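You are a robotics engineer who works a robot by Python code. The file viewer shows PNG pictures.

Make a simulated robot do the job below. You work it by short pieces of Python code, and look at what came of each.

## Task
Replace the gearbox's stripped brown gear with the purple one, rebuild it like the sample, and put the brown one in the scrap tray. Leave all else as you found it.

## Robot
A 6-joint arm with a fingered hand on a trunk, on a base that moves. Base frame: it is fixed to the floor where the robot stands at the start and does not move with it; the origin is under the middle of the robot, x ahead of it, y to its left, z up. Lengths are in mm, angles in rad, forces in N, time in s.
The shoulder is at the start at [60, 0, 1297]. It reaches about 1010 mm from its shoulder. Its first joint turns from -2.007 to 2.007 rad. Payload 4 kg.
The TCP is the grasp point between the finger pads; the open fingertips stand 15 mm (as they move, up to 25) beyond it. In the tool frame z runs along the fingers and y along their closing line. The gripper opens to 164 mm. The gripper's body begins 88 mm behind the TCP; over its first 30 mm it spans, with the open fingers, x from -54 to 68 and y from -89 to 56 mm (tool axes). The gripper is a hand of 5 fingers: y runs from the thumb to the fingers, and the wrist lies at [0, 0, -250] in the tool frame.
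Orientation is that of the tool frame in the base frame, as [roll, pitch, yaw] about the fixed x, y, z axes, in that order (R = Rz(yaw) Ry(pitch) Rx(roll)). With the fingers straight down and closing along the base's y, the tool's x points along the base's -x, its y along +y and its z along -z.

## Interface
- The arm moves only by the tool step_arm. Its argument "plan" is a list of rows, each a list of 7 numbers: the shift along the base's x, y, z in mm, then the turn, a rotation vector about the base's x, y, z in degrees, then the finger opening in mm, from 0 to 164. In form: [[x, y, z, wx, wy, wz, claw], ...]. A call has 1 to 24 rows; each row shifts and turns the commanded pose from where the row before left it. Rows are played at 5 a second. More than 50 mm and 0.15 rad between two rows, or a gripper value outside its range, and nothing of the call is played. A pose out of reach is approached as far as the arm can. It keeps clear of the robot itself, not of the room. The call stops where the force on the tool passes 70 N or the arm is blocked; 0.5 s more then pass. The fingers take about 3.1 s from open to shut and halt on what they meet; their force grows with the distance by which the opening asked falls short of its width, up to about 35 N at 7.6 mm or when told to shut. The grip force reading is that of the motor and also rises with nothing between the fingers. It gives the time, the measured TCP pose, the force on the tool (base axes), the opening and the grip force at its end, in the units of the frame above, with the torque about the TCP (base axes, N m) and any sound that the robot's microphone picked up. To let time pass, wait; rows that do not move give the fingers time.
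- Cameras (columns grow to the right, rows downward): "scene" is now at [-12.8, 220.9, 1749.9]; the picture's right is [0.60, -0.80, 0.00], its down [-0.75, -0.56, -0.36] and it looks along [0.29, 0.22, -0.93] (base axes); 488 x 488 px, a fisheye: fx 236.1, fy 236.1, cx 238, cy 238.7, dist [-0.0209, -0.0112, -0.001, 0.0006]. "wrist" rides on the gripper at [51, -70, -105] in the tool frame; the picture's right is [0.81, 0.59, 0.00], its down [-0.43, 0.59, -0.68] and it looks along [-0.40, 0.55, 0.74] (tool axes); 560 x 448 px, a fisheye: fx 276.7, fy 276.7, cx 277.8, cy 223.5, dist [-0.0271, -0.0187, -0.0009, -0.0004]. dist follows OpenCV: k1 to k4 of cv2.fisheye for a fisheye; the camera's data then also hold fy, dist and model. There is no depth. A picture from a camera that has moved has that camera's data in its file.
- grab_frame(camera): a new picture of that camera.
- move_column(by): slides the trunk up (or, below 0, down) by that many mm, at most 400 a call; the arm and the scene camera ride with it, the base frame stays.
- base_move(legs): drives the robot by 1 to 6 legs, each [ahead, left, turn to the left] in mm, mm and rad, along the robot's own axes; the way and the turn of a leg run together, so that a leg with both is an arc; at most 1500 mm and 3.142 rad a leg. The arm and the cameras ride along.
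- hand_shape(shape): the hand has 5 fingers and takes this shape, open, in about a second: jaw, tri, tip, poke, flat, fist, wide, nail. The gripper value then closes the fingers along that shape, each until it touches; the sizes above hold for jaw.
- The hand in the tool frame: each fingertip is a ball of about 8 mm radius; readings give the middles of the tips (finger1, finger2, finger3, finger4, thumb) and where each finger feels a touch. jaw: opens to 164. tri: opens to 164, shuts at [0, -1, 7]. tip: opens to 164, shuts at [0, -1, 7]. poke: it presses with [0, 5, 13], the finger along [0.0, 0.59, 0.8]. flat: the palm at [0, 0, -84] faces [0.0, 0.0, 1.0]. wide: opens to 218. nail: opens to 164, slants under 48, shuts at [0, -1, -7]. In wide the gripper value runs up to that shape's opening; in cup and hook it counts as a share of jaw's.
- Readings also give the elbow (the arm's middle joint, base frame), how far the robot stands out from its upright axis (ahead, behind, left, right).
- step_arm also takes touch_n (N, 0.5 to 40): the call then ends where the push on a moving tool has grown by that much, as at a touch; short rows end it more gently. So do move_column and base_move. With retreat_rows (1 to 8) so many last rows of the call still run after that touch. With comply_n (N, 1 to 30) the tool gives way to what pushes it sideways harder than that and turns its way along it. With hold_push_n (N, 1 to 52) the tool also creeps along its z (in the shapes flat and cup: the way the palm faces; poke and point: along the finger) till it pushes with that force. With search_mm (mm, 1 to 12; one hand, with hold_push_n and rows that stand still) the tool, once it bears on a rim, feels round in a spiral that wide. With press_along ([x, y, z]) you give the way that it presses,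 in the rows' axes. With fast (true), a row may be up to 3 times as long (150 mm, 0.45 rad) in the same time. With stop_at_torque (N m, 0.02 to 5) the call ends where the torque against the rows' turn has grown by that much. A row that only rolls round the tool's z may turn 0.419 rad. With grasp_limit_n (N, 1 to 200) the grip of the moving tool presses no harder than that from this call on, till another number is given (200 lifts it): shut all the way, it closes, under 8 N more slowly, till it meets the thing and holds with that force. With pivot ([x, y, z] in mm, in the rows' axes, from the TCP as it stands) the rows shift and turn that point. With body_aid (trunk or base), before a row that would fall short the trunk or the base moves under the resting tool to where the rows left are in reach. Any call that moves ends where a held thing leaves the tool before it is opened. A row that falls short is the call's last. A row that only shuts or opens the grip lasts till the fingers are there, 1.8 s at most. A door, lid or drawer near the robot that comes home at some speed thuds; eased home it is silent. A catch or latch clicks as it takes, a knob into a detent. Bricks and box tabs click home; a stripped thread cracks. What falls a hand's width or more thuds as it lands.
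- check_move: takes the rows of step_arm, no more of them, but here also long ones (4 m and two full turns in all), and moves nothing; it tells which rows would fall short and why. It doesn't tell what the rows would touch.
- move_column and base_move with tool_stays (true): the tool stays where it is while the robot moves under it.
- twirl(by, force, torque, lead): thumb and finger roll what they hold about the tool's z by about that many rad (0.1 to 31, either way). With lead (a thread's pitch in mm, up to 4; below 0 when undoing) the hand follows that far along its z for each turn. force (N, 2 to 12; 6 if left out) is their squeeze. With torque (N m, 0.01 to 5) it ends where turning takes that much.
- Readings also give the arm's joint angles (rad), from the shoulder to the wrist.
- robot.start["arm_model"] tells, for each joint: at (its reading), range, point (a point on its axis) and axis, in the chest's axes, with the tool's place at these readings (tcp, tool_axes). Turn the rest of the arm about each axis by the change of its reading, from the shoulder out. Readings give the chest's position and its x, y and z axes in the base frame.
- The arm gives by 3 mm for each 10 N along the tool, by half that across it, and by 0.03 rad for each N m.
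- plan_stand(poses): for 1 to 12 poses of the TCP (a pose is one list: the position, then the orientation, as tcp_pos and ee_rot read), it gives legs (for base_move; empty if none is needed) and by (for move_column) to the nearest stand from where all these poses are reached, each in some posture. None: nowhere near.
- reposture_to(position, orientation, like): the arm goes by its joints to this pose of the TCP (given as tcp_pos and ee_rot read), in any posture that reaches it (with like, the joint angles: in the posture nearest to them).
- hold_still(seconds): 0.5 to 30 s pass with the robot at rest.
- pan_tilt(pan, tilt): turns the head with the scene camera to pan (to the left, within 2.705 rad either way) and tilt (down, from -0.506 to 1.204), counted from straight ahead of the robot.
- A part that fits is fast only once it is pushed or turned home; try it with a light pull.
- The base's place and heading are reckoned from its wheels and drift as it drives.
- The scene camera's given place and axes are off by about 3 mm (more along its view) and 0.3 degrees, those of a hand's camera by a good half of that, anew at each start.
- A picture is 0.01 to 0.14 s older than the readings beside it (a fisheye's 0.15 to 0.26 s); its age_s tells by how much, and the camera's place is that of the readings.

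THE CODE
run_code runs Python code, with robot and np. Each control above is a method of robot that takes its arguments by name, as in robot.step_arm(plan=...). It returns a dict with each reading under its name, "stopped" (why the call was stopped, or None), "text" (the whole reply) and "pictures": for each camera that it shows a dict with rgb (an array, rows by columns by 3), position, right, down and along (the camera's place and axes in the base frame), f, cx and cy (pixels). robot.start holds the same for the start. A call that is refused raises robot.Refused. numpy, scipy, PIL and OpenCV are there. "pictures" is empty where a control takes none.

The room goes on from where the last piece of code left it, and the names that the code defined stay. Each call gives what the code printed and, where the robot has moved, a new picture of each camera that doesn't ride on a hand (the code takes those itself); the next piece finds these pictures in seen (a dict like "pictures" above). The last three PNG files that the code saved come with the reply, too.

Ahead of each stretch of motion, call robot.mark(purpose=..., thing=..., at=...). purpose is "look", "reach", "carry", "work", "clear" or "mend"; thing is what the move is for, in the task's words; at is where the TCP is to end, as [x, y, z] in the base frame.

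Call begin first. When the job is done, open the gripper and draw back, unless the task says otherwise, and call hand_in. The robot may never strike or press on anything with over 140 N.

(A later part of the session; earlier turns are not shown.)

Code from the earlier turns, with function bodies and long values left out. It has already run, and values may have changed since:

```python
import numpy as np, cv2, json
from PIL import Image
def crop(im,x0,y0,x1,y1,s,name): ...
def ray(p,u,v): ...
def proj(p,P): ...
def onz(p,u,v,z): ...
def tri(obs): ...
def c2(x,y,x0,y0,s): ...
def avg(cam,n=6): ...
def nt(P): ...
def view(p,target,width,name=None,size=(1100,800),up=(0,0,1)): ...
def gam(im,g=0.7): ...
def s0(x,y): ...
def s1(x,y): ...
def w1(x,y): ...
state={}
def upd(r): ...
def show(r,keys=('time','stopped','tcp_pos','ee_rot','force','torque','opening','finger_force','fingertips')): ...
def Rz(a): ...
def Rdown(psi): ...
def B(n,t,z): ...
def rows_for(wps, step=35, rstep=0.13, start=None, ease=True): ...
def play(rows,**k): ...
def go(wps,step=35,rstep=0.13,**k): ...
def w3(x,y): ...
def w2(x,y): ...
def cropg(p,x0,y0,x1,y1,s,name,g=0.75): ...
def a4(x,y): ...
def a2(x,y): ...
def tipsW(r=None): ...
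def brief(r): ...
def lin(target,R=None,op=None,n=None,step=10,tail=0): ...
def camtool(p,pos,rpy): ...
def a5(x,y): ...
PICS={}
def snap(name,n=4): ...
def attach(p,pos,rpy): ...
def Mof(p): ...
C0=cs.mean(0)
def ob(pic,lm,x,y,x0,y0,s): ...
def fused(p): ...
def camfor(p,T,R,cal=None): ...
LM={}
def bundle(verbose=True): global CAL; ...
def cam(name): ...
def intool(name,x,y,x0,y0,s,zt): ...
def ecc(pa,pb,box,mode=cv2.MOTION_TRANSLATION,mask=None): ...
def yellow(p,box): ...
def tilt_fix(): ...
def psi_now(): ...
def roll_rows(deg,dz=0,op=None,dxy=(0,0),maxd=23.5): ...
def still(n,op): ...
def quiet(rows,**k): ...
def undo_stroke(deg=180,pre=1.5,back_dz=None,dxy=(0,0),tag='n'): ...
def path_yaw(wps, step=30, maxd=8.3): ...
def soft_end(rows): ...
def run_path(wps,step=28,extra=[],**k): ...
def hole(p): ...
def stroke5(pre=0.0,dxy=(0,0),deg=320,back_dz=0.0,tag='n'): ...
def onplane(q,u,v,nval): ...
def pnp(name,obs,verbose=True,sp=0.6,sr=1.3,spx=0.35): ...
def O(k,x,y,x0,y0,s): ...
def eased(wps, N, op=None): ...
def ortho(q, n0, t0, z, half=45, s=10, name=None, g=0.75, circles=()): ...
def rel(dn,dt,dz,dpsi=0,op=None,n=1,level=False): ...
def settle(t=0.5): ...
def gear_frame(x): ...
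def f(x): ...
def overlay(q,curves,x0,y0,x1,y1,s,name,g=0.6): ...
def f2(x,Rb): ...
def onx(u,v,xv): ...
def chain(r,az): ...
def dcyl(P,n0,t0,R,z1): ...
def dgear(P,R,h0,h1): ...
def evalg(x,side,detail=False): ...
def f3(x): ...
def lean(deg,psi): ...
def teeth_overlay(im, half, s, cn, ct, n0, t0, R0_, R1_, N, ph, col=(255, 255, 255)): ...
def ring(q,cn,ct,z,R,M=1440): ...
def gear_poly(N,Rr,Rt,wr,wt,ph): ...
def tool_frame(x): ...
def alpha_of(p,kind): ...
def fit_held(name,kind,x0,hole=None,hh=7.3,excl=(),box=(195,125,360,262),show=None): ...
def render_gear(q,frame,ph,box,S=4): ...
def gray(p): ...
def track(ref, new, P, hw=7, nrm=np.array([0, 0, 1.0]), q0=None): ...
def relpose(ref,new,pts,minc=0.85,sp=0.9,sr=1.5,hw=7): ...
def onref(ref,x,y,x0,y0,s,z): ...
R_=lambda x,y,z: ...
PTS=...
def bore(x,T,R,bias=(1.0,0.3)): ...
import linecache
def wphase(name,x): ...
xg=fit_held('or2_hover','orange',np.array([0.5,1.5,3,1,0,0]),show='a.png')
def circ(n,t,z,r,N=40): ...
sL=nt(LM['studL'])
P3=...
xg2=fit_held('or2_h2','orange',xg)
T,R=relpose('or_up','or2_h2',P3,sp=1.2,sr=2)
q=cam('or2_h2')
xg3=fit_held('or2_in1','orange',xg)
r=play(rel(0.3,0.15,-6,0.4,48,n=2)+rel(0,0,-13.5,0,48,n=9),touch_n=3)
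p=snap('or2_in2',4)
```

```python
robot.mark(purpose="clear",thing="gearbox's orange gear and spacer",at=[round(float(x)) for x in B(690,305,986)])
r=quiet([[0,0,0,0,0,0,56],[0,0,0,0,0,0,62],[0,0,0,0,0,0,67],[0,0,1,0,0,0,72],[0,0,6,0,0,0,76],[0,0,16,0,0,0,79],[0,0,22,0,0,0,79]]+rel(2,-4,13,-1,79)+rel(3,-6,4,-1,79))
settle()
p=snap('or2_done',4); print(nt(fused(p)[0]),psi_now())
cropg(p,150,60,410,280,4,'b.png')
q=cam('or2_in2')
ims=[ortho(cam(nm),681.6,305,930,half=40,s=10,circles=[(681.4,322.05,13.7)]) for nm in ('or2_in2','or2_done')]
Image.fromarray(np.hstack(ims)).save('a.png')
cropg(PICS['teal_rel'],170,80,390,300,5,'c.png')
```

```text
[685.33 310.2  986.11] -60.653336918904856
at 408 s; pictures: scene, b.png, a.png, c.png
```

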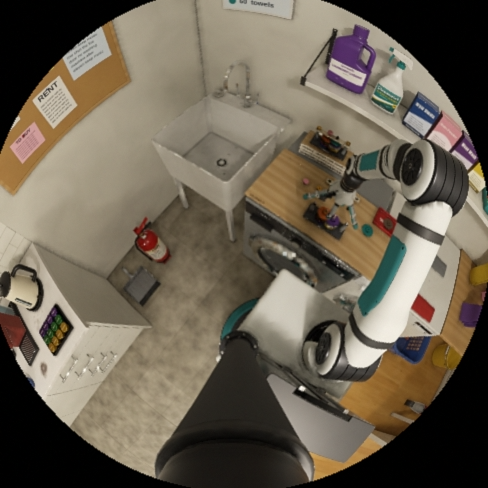

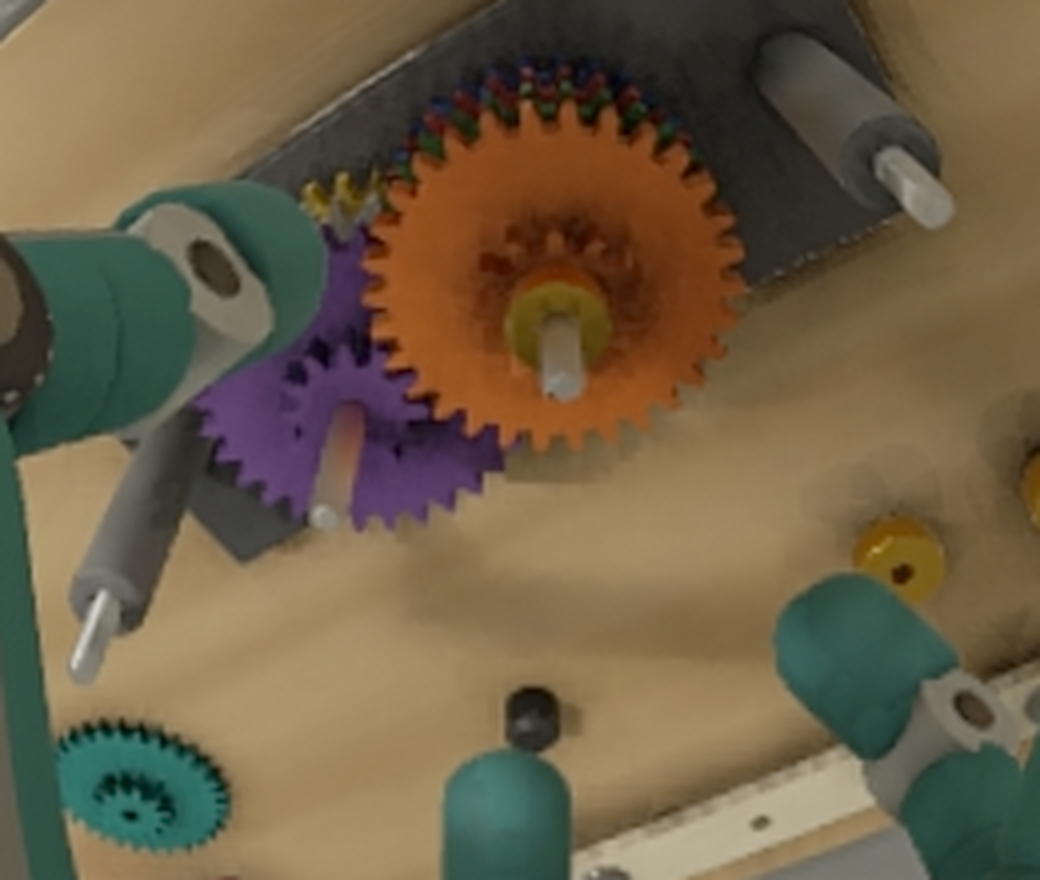

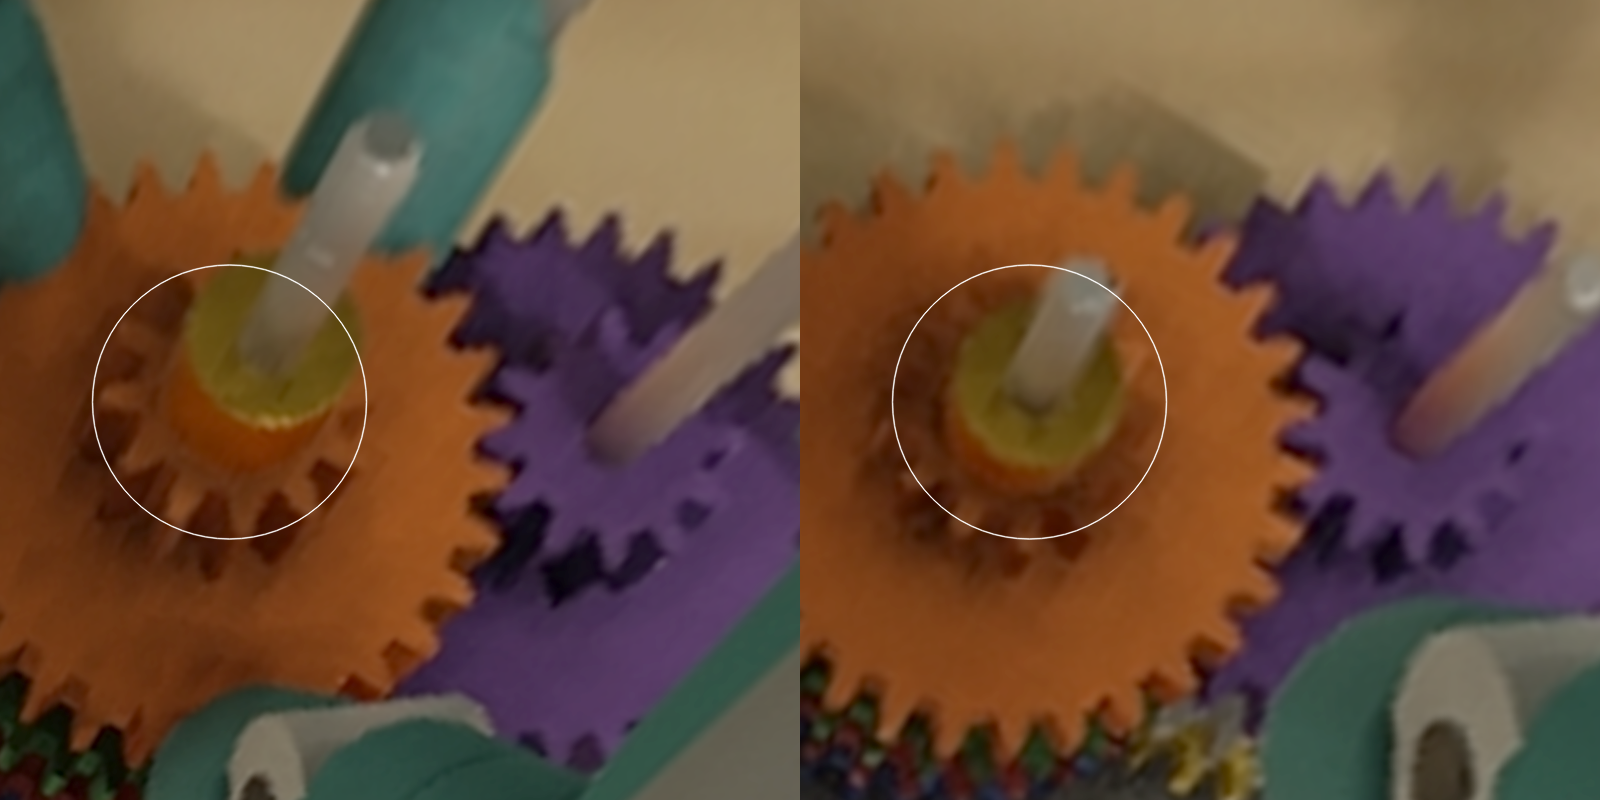

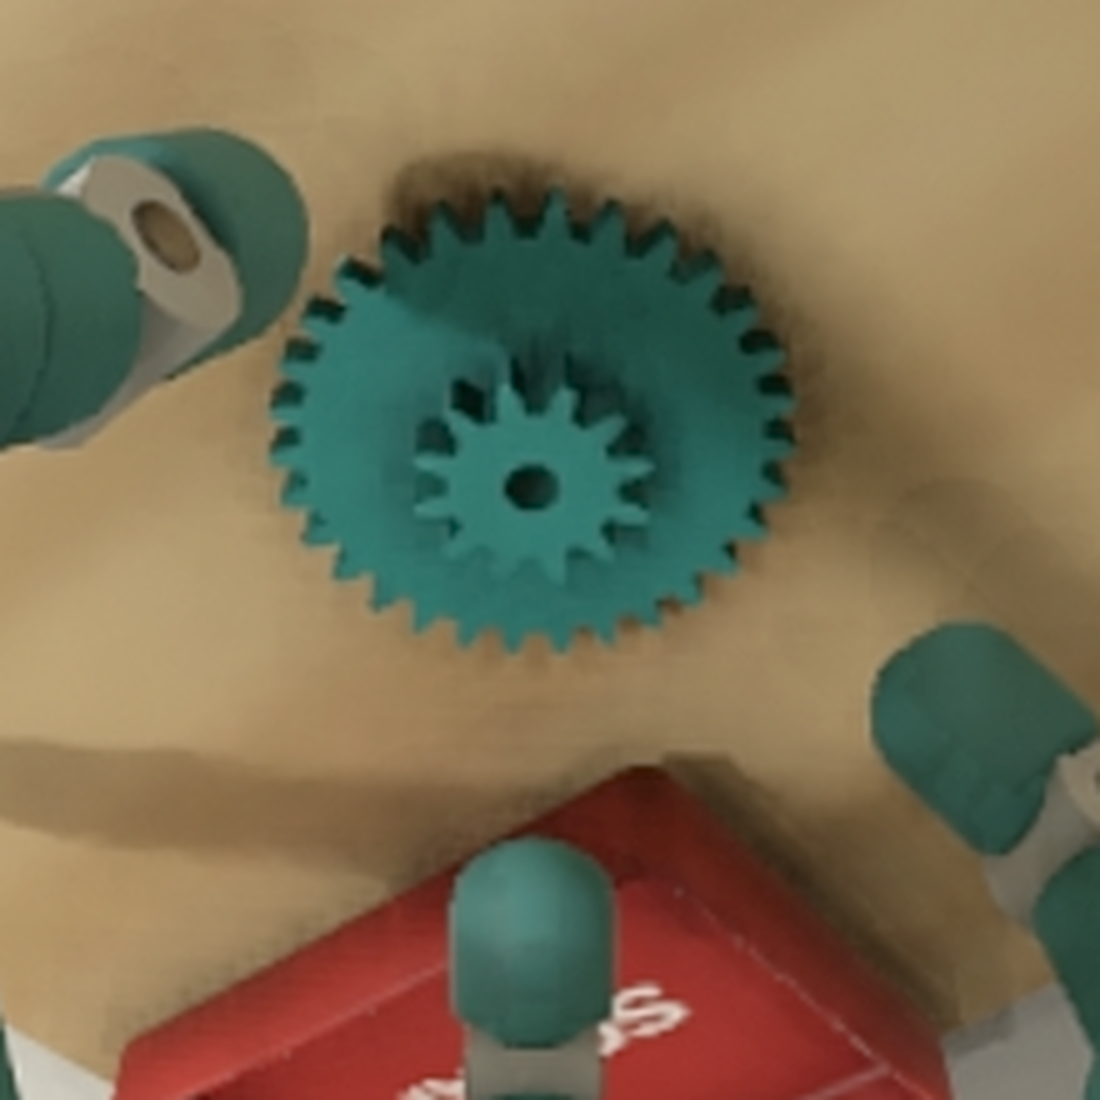

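```python
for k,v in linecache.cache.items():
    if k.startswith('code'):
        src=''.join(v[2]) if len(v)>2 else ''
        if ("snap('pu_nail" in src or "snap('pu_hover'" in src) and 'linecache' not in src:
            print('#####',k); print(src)
fing=[[(170,95),(235,95),(235,170),(170,175)],[(255,243),(300,243),(300,300),(255,300)],[(340,200),(400,200),(400,300),(340,300)]]
xt=fit_held('teal_rel','teal',np.array([0,0,30,0,0,0]),hole=np.array(c2(532,487,170,80,5)),hh=7.4,excl=fing,box=(195,100,360,250),show='a.png')
print(bore(xt,*fused(PICS['teal_rel'])),wphase('teal_rel',xt))
```

```text
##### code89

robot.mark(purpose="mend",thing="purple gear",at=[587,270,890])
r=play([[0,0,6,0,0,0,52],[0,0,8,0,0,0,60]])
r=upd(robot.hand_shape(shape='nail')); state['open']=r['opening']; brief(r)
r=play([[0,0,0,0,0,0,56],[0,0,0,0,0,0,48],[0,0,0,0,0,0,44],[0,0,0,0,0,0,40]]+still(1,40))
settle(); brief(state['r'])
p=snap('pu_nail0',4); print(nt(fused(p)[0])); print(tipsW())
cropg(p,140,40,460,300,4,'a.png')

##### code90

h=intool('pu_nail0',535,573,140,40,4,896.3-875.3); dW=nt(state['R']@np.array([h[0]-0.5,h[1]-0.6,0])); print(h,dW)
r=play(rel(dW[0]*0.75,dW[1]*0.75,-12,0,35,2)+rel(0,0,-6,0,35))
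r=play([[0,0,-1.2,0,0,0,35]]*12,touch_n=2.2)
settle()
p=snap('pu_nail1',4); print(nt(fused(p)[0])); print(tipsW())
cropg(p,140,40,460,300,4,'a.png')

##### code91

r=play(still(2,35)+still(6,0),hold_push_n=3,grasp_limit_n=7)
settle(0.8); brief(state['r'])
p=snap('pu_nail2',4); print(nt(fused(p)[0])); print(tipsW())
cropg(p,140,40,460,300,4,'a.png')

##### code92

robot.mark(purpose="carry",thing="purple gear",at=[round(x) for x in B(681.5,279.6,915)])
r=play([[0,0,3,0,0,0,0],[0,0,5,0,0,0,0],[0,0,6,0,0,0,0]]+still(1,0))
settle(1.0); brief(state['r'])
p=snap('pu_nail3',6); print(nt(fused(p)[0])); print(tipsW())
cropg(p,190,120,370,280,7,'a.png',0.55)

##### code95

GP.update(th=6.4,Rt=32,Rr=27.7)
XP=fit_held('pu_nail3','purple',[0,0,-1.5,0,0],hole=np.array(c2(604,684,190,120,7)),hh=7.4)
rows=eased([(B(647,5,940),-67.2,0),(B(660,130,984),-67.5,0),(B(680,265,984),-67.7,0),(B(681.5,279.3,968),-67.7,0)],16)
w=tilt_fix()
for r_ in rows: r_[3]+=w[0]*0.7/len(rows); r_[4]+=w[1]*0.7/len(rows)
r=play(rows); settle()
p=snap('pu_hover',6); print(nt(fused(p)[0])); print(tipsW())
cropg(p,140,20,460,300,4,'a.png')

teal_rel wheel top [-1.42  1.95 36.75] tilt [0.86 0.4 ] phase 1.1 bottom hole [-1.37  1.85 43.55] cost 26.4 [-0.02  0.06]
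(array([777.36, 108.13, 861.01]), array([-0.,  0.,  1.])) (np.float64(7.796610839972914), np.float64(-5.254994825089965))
at 408 s; pictures: a.png
```

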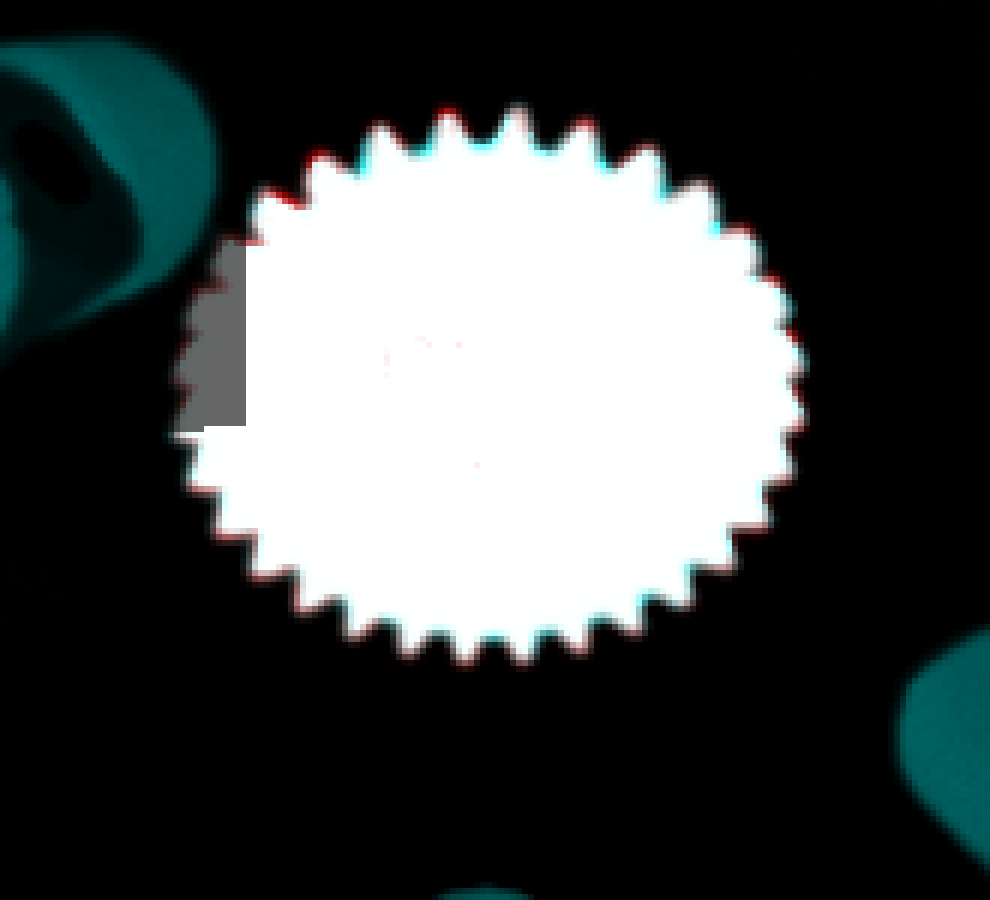

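```python
robot.mark(purpose="reach",thing="gearbox's teal gear",at=[round(float(x)) for x in B(776.8,108.5,868)])
r=upd(robot.hand_shape(shape='nail')); state['open']=min(164,r['opening']); print(r['opening'], tipsW()[:,2])
rows=eased([(B(705,265,988),-63,125),(B(758,150,970),-68.5,62),(B(775,112,925),-70,40),(B(777,109,890),-70,35)],15)
r=play(rows); settle()
p=snap('teal2_pre',4)
fing=[[(150,95),(262,130),(262,200),(150,200)],[(250,235),(305,235),(305,300),(250,300)],[(310,200),(400,200),(400,300),(310,300)]]
xt=fit_held('teal2_pre','teal',np.array([0,0,22,0,0,0]),excl=fing,box=(195,100,360,250),show='a.png')
print(nt(fused(p)[0]),bore(xt,*fused(p)),wphase('teal2_pre',xt))
cropg(p,170,80,390,300,5,'b.png')
```

```text
158.7 [996.16 978.36 978.87 996.03 978.83]
time: 412.4 | tcp_pos: [658.5, 428.8, 890.4] | ee_rot: [-3.138, -0.001, 1.917] | force: [-0.6, 0.5, 0.0] | torque: [-0.03, -0.01, -0.01] | opening: 37.5 | finger_force: 3.3 | fingertips: [[113.1, -35.6, -10.9], [15.5, 20.7, -8.1], [-15.6, 21.5, -7.0], [-111.2, -36.0, -9.9], [0.4, -27.7, -7.4]]
   nt [778.32 108.22 890.4 ] dR [-0.03  0.21 -5.16]
teal2_pre wheel top [-1.97  0.25 22.34] tilt [0.47 0.49] phase 1.1 bottom hole [-1.91  0.2  29.14] cost 47.8 
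[778.   109.03 890.63] (array([778.06, 107.11, 861.49]), array([-0.01, -0.  ,  1.  ])) (np.float64(7.735447986665436), np.float64(-5.324663949505445))
at 413 s; pictures: scene, a.png, b.png
```

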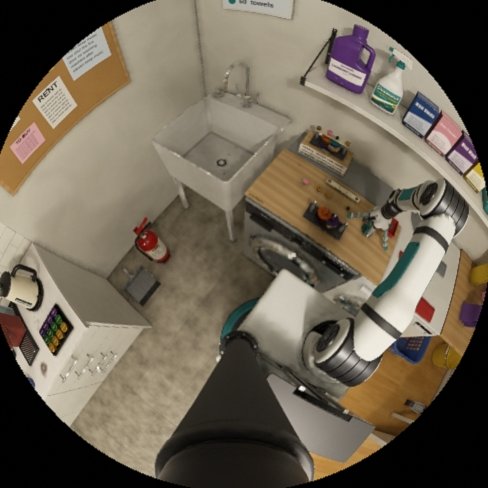

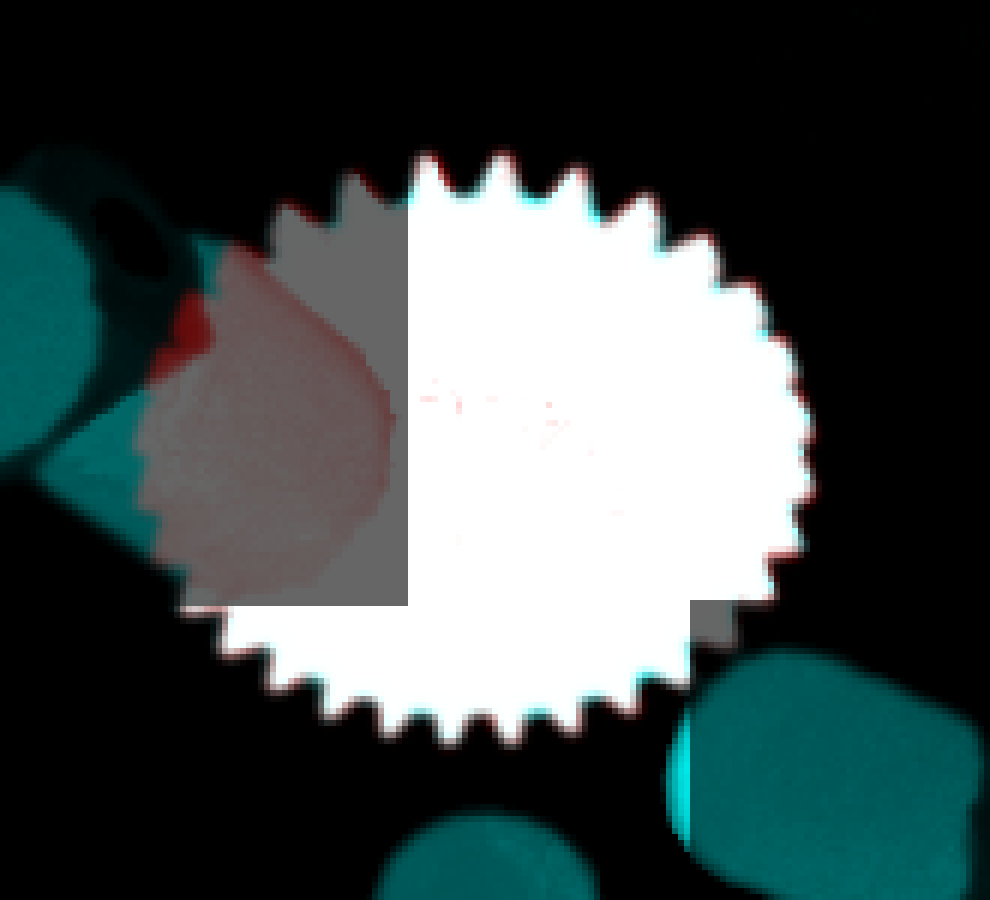

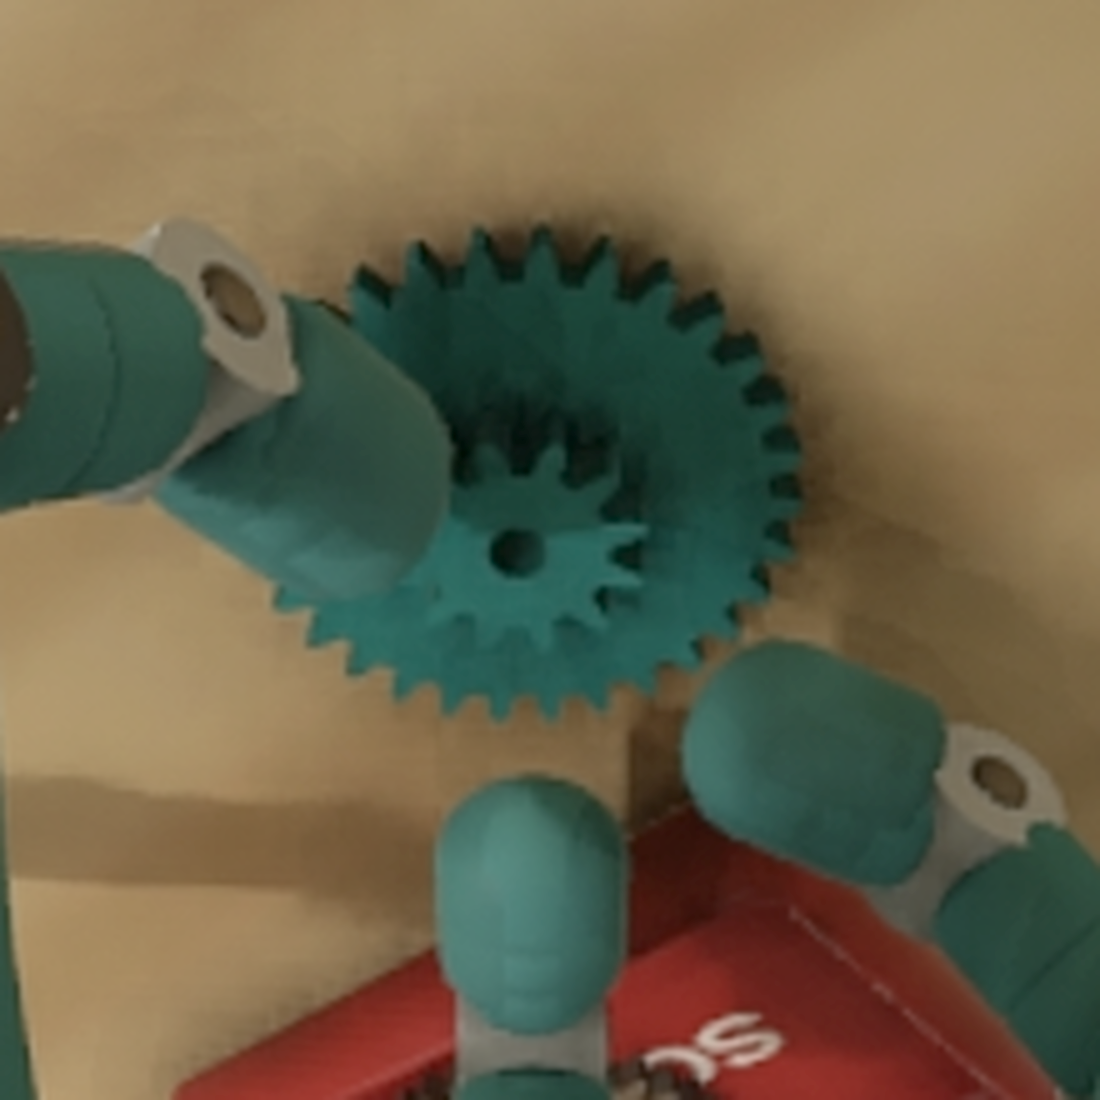

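```python
r=quiet(rel(-0.3,-1.1,-11,0,35)+rel(0,0,-6,0,35))
r=play([[0,0,-1.2,0,0,0,35]]*9,touch_n=2.2)
if r['stopped'] and 866<state['pos'][2]<871:
    r=play(still(1,35)+still(6,0),hold_push_n=3,grasp_limit_n=7)
    settle(0.5); brief(state['r'])
p=snap('teal2_grip',4); print(nt(fused(p)[0])); print(tipsW())
cropg(p,190,120,370,280,6,'a.png',0.6)
```

```text
time: 415.6 | tcp_pos: [657.7, 427.4, 868.6] | ee_rot: [-3.14, -0.001, 1.917] | force: [1.1, 0.3, 1.1] | torque: [0.04, 0.0, -0.02] | opening: 35.3 | finger_force: 0.0 | fingertips: [[110.7, -36.0, -9.7], [14.8, 20.0, -8.2], [-14.8, 21.8, -8.6], [-111.7, -35.8, -10.3], [-0.2, -24.8, -8.4]] | stopped in row 7: the force on the tool changed by as much as was asked; the commanded pose now lies on the row's line, as far along as the tool got
   nt [777.   107.29 868.6 ] dR [ 0.02  0.11 -5.16]
time: 417.9 | tcp_pos: [657.6, 427.2, 868.4] | ee_rot: [-3.138, -0.003, 1.917] | force: [-0.6, 0.1, 3.3] | mean force: [-0.06, 0.1, 2.89] | torque: [0.02, 0.08, 0.0] | opening: 18.5 | finger_force: 6.8 | fingertips: [[99.2, -31.9, 0.4], [8.8, 12.7, -8.4], [-11.0, 13.9, -7.3], [-101.1, -32.8, -0.9], [0.0, -17.4, -7.7]] | touch: [[98.8, -31.9, 6.3], [6.0, 7.9, -7.2], [-6.8, 9.2, -6.4], [-101.1, -33.1, 5.5], [-1.9, -11.9, -6.9]]
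   nt [776.82 107.15 868.4 ] dR [ 0.08  0.26 -5.16]
time: 418.4 | tcp_pos: [657.5, 427.5, 868.6] | ee_rot: [-3.136, -0.006, 1.918] | force: [-0.9, 0.6, 2.7] | mean force: [-0.48, 0.43, 3.66] | torque: [0.15, 0.17, -0.01] | opening: 18.5 | finger_force: 6.5 | fingertips: [[97.4, -31.7, 1.4], [8.8, 12.7, -8.4], [-11.0, 13.9, -7.3], [-101.1, -32.8, -0.9], [0.0, -17.4, -7.7]] | touch: [[97.7, -32.1, 6.7], [6.0, 7.7, -7.1], [-7.3, 9.1, -6.5], [-101.3, -32.8, 5.2], [-1.8, -12.1, -7.4]]
   nt [776.86 107.47 868.6 ] dR [ 0.2   0.43 -5.11]
[776.54 108.48 868.53]
[[754.22 207.37 867.96]
 [790.36 115.01 876.98]
 [789.73  95.19 875.76]
 [734.93   9.8  869.08]
 [759.57 109.01 876.4 ]]
at 418 s; pictures: scene, a.png
```

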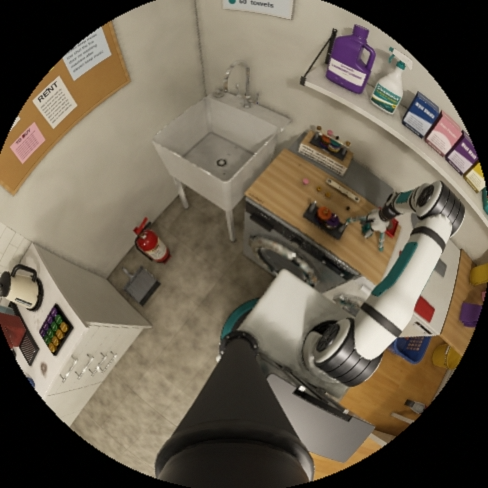

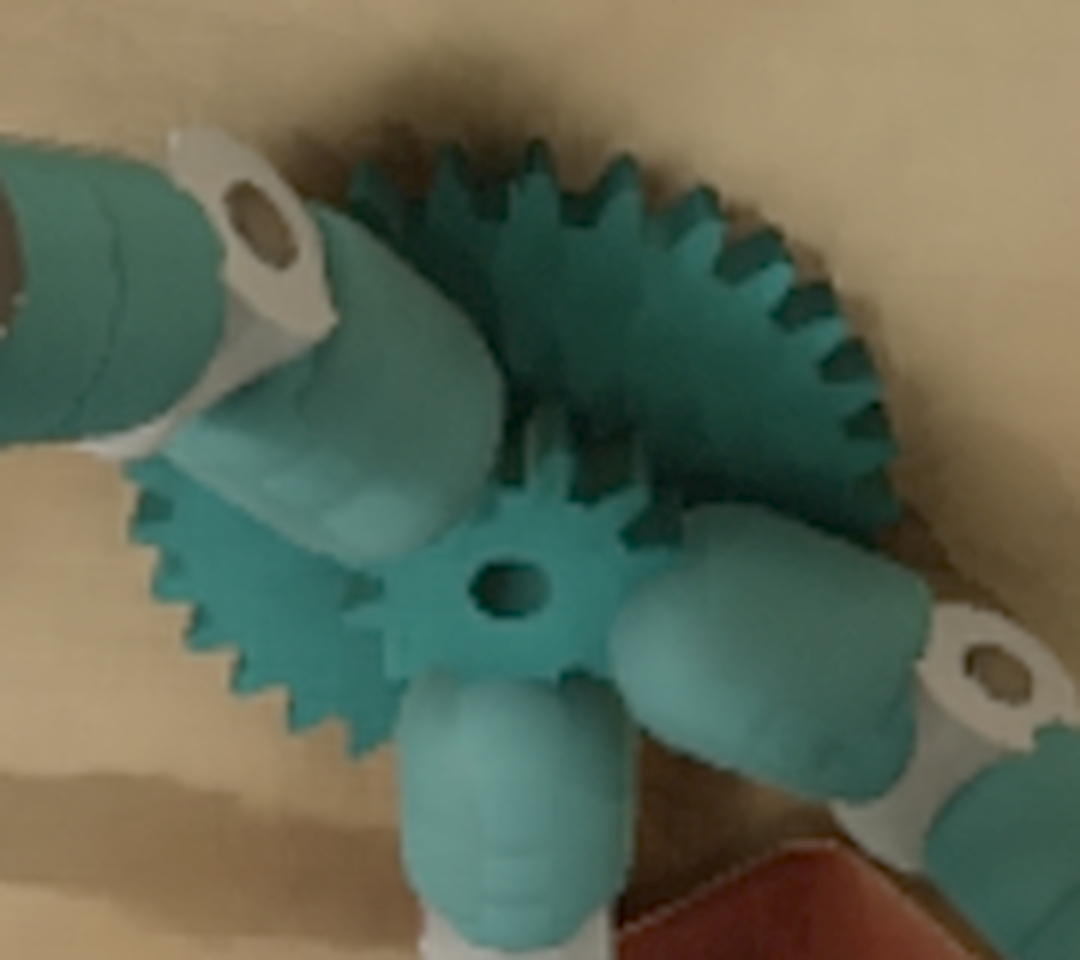

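```python
robot.mark(purpose="carry",thing="gearbox's teal gear",at=[round(float(x)) for x in B(681.6,279.8,929.5)])
r=play([[0,0,3,0,0,0,0],[0,0,6,0,0,0,0],[0,0,8,0,0,0,0],[0,0,8,0,0,0,0]]); settle()
p=snap('teal2_up',6)
fingN=[[(190,125),(245,148),(278,175),(278,205),(255,222),(190,205)],[(252,228),(300,228),(300,280),(252,280)],[(288,198),(370,198),(370,280),(300,280),(288,235)]]
cropg(p,190,120,370,280,6,'b.png',0.6)
xt=fit_held('teal2_up','teal',np.array([-0.5,0.5,-0.5,0,0,0]),excl=fingN,show='a.png')
print(nt(fused(p)[0]),bore(xt,*fused(p)),wphase('teal2_up',xt),psi_now(),tilt_fix())
```

```text
time: 419.7 | tcp_pos: [658.1, 429.6, 892.9] | ee_rot: [-3.139, -0.003, 1.917] | force: [-0.8, 0.5, 0.2] | torque: [-0.02, 0.02, 0.02] | opening: 18.4 | finger_force: 7.3 | fingertips: [[90.2, -29.1, 4.3], [8.8, 12.7, -8.4], [-11.0, 13.9, -7.3], [-99.4, -33.8, -0.3], [0.0, -17.4, -7.7]] | touch: [-, [5.5, 7.6, -7.3], [-6.3, 8.7, -7.2], -, [-1.9, -11.6, -7.0]]
   nt [778.3  109.11 892.9 ] dR [ 0.1   0.2  -5.16]
teal2_up wheel top [-0.86  0.37 -0.39] tilt [1.86 0.39] phase 2.0 bottom hole [-0.81  0.15  6.4 ] cost 14.9 
[777.29 109.29 892.71] (array([777.46, 108.43, 886.3 ]), array([ 0.02, -0.01,  1.  ])) (np.float64(8.738224574629273), np.float64(-5.289082027240199)) -70.16354502876585 [-0.11 -0.2  -0.  ]
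at 420 s; pictures: scene, b.png, a.png
```

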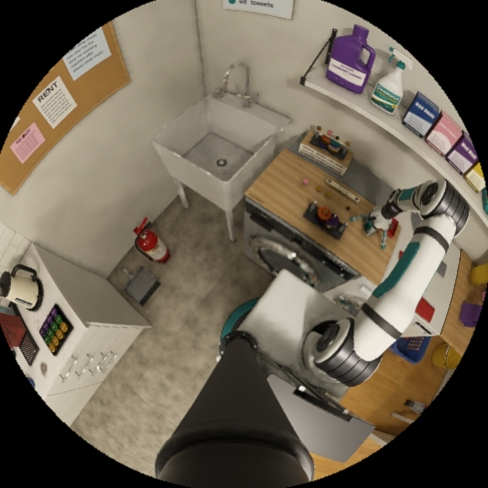

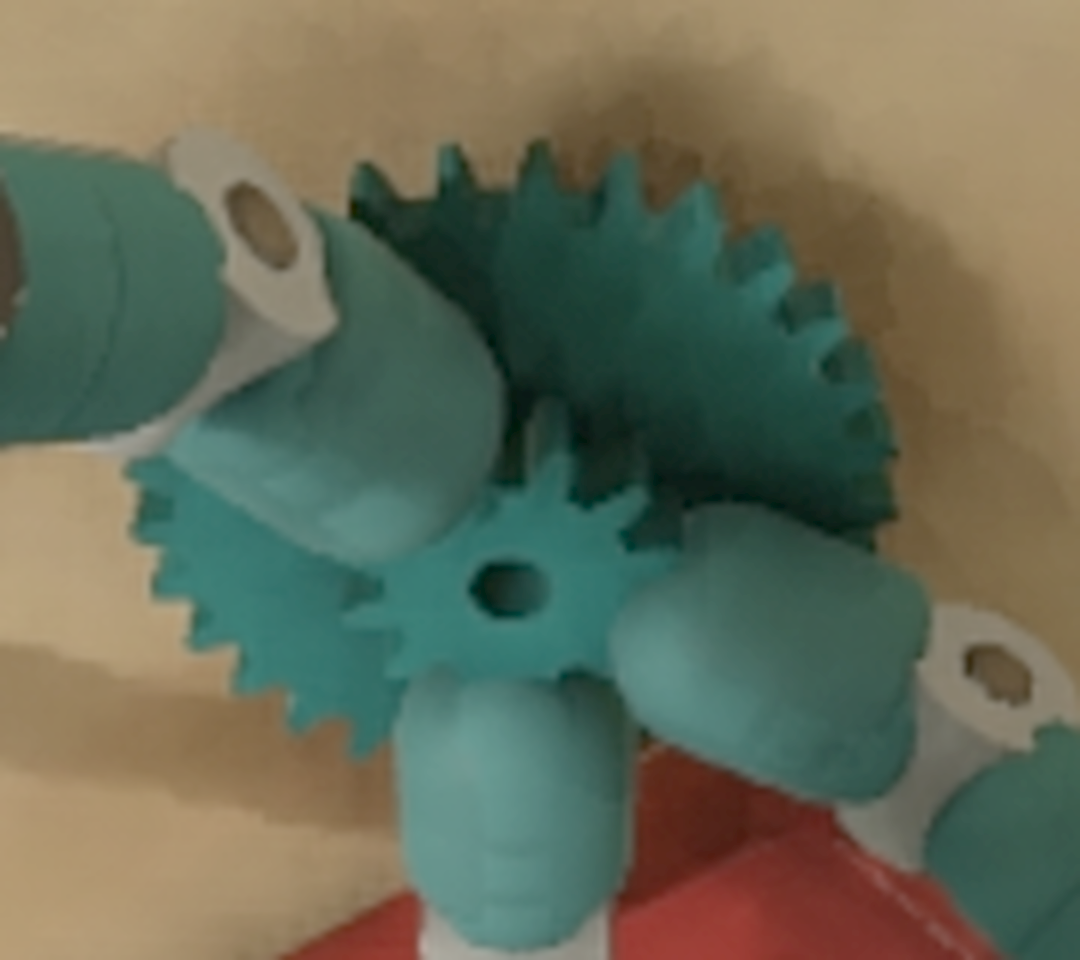

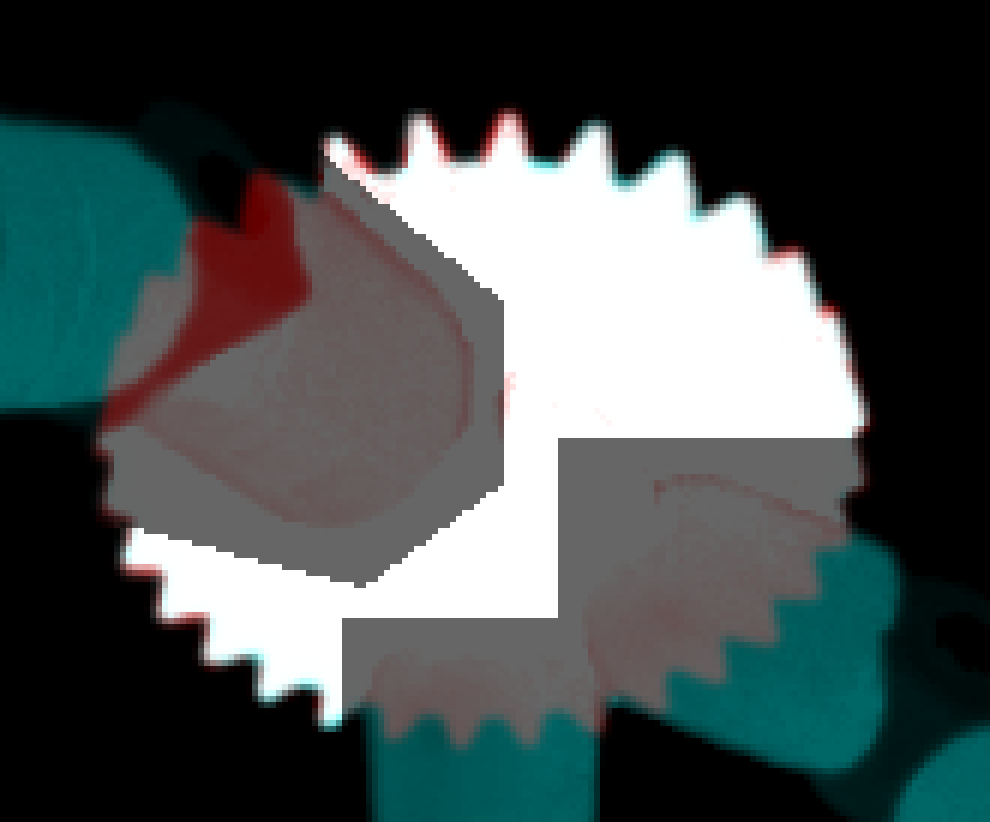

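```python
rows=eased([(B(775,114,940),-69,0),(B(752,165,984),-65.5,0),(B(690,266,986),-61.6,0),(B(682.3,280.0,966),-61.3,0)],16)
r=play(rows); settle()
p=snap('teal2_hover',6)
print(nt(p['position']-p['R']@C0), nt(p['tcp']), psi_now()); print(tipsW())
Image.fromarray(cv2.resize(gam(p['rgb'],0.75),None,fx=2,fy=2,interpolation=cv2.INTER_LANCZOS4)).save('b.png')
q=cam('teal2_hover')
overlay(q,[circ(681.9,222.5,958.3,2.2),circ(681.9,222.5,938.3,8),circ(681.4,322.05,922.7,32,90),circ(681.4,322.05,956,2.2),circ(681.4,322.05,937.5,8.5),circ(681.9,279.8,915.4,32,90)],180,50,400,260,5,'a.png')
```

```text
time: 423.6 | tcp_pos: [497.3, 540.8, 966.2] | ee_rot: [-3.135, 0.002, 2.076] | force: [-1.0, -0.4, -0.2] | torque: [-0.01, 0.02, 0.01] | opening: 18.4 | finger_force: 6.9 | fingertips: [[88.5, -29.3, 5.6], [8.8, 12.7, -8.4], [-10.9, 13.0, -7.8], [-99.4, -33.8, -0.3], [0.0, -17.4, -7.7]] | touch: [-, [6.4, 7.7, -7.3], [-6.4, 9.9, -7.1], -, [-1.9, -12.6, -7.9]]
   nt [680.02 278.12 966.2 ] dR [-0.27  0.28  3.95]
[680.75 278.89 965.88] [679.93 277.94 966.3 ] -61.054717203735485
[[644.81 364.3  960.72]
 [692.07 287.58 974.6 ]
 [693.67 267.94 974.04]
 [652.78 176.52 967.02]
 [662.62 276.81 974.11]]
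at 424 s; pictures: scene, b.png, a.png
```

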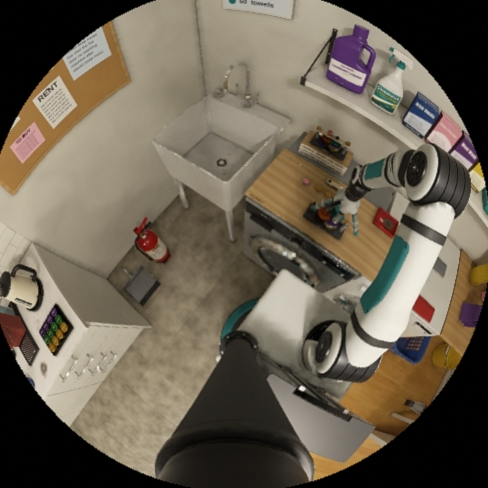

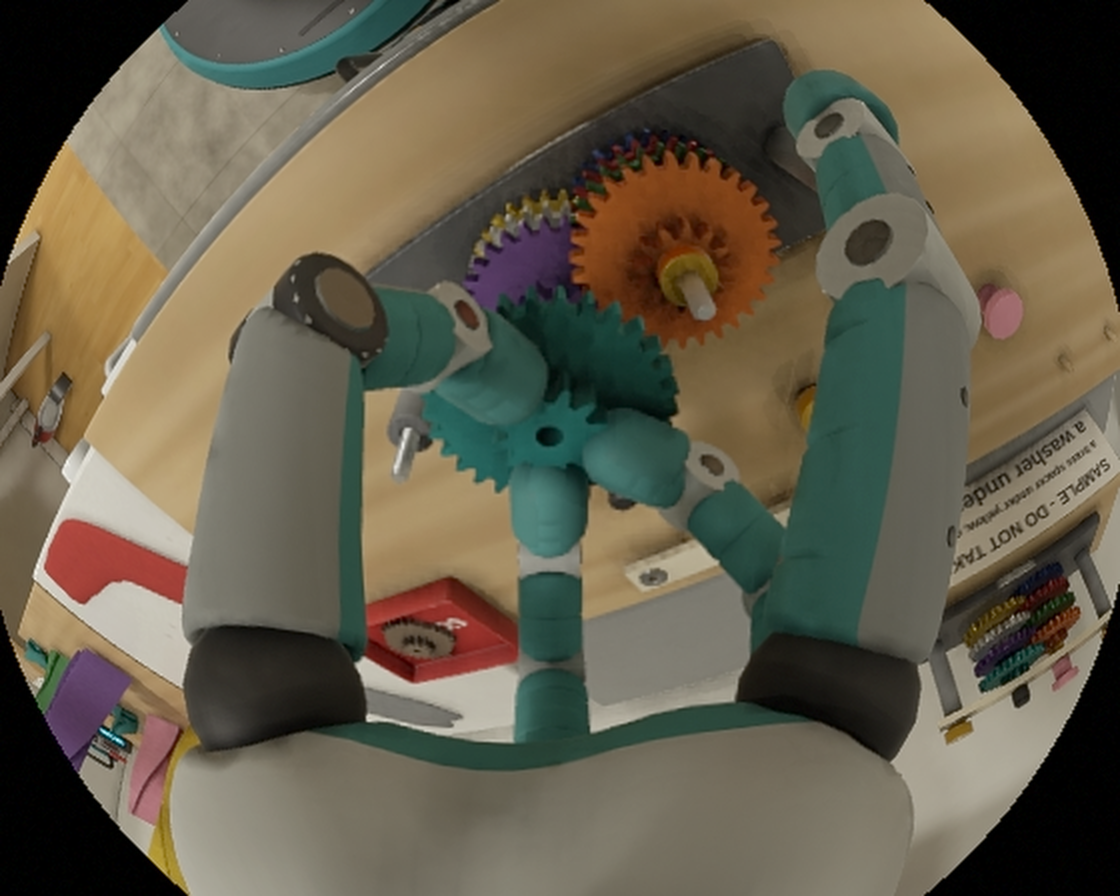

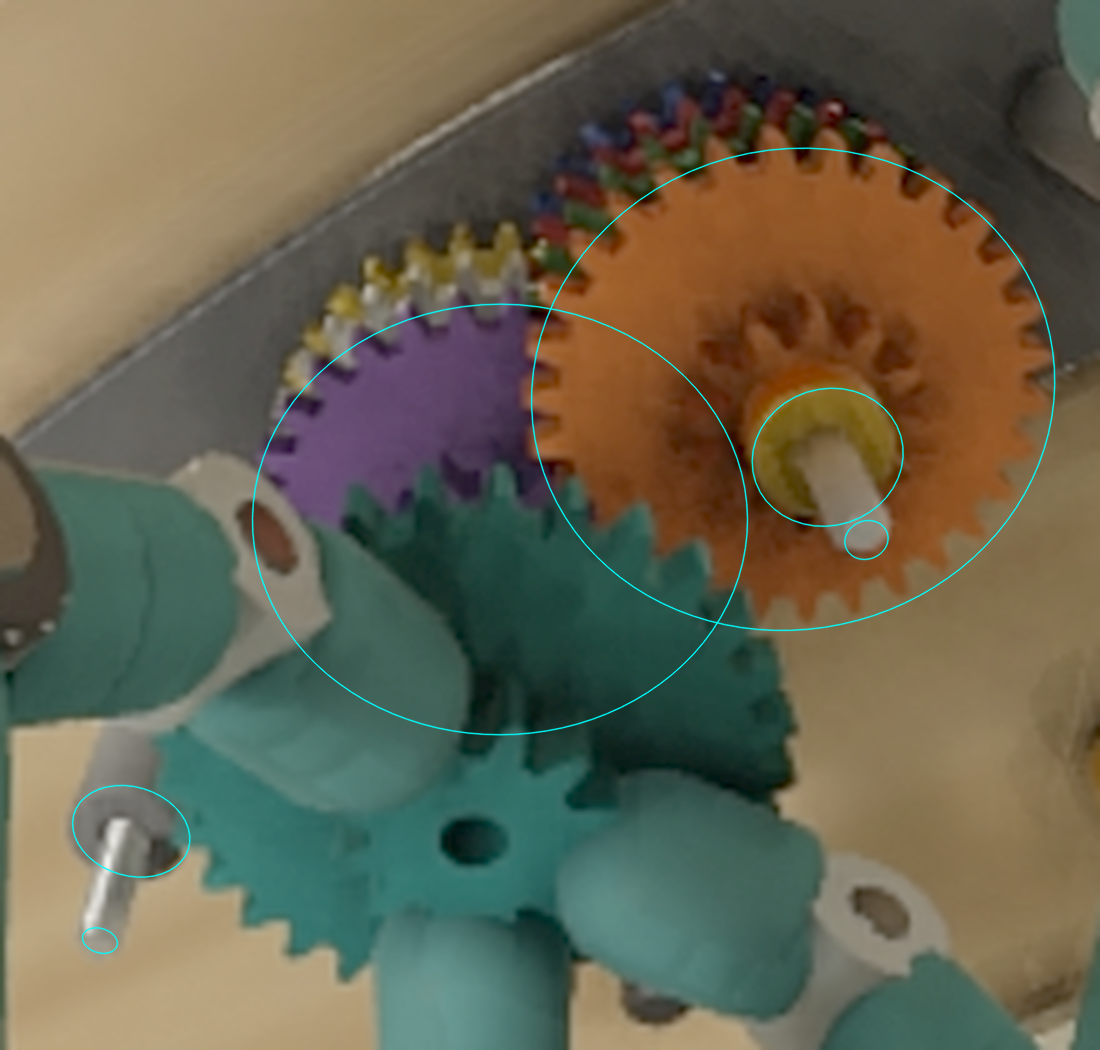

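```python
P4={k:PTS[k] for k in ('shL','studR','post','yel','washer')}; P4['postR']=B(681.9,222.5,940); P4['baseFL']=LM['baseFL']; P4['knob']=LM['knobP']
xt2=fit_held('teal2_hover','teal',xt,excl=fingN)
for ref in ('bw_fell2','pu_hover2'):
    T,R=relpose(ref,'teal2_hover',P4,minc=0.8,sp=1.0,sr=2); print(bore(xt2,T,R),wphase('teal2_hover',xt2))
T,R=pnp('teal2_hover',[O('shL',866,529,180,50,5),O('studR',99,935,180,50,5)],sp=0.8); print(bore(xt2,T,R))
```

```text
teal2_hover wheel top [-1.09  0.07 -0.82] tilt [-0.73  1.15] phase 1.5 bottom hole [-0.96  0.15  5.98] cost 55.4 
  weak shL 0.62
  weak yel 0.71
  weak baseFL 0.23
teal2_hover tcp [680.51 279.12 966.57] corr [-0.15  0.71  0.48 -0.9  -0.27 -1.02] res [ 0.6 -0.1 -0.1 -0.7 -0.1  0.1 -0.2  0.1 -0.1  0.3]
(array([680.81, 278.13, 960.59]), array([-0.02, -0.01,  1.  ])) (np.float64(5.205594221814605), np.float64(3.708825863572282))
  weak shL 0.78
  weak yel 0.72
teal2_hover tcp [680.57 278.93 966.01] corr [-0.02  0.56 -0.08 -1.01 -1.13  0.11] res [ 0.8 -0.   0.2 -1.3 -0.2  0.2 -0.1  0.1 -0.4  0.  -0.   0.4]
(array([680.87, 277.94, 960.03]), array([-0.02, -0.01,  1.  ])) (np.float64(5.270168692979171), np.float64(3.773400334736847))
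teal2_hover tcp [681.14 277.98 966.31] corr [ 0.9  -0.06  0.22  0.34  0.13 -0.57] res [ 0.1  0.3 -0.1 -0.3]
(array([681.44, 277.  , 960.33]), array([-0.02, -0.02,  1.  ]))
at 424 s; pictures: none, as the robot has not moved
```

```python
r=quiet(rel(0.6,1.8,-1.5,0.2,0,n=2),touch_n=2.5); print(r['stopped']); settle()
p=snap('teal2_h2',6)
print(nt(p['position']-p['R']@C0), nt(p['tcp']), psi_now())
P4.pop('baseFL')
T,R=relpose('teal2_hover','teal2_h2',P4,minc=0.8,sp=1.0,sr=2); print(bore(xt,T,R),wphase('teal2_h2',xt))
T,R=relpose('pu_hover2','teal2_h2',P4,minc=0.75,sp=1.0,sr=2); print(bore(xt,T,R),wphase('teal2_h2',xt))
cropg(p,180,50,400,260,5,'a.png')
```

```text
None
[681.22 281.54 963.58] [681.4  280.12 963.4 ] -61.054717203735485
teal2_h2 tcp [682.58 279.56 964.03] corr [ 1.72 -0.57  0.56  0.37 -0.6  -0.94] res [ 0.2  0.2 -0.2 -0.1 -0.7  0.2  0.1 -0.1 -0.   0.   0.  -0.   0.3 -0.1]
(array([682.86, 278.71, 957.63]), array([0.02, 0.  , 1.  ])) (np.float64(5.760166235595331), np.float64(3.7328596337258593))
teal2_h2 tcp [682.31 280.46 963.88] corr [ 1.1   0.14  0.41 -0.7  -0.62 -0.44] res [ 0.7  0.4  0.4 -0.6 -0.3 -0.2 -0.6  0.6 -0.1  0.2 -0.4 -0.3  0.2 -0.1]
(array([682.59, 279.61, 957.47]), array([0.02, 0.  , 1.  ])) (np.float64(5.789372119421725), np.float64(3.7620655175522537))
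at 426 s; pictures: scene, a.png
```

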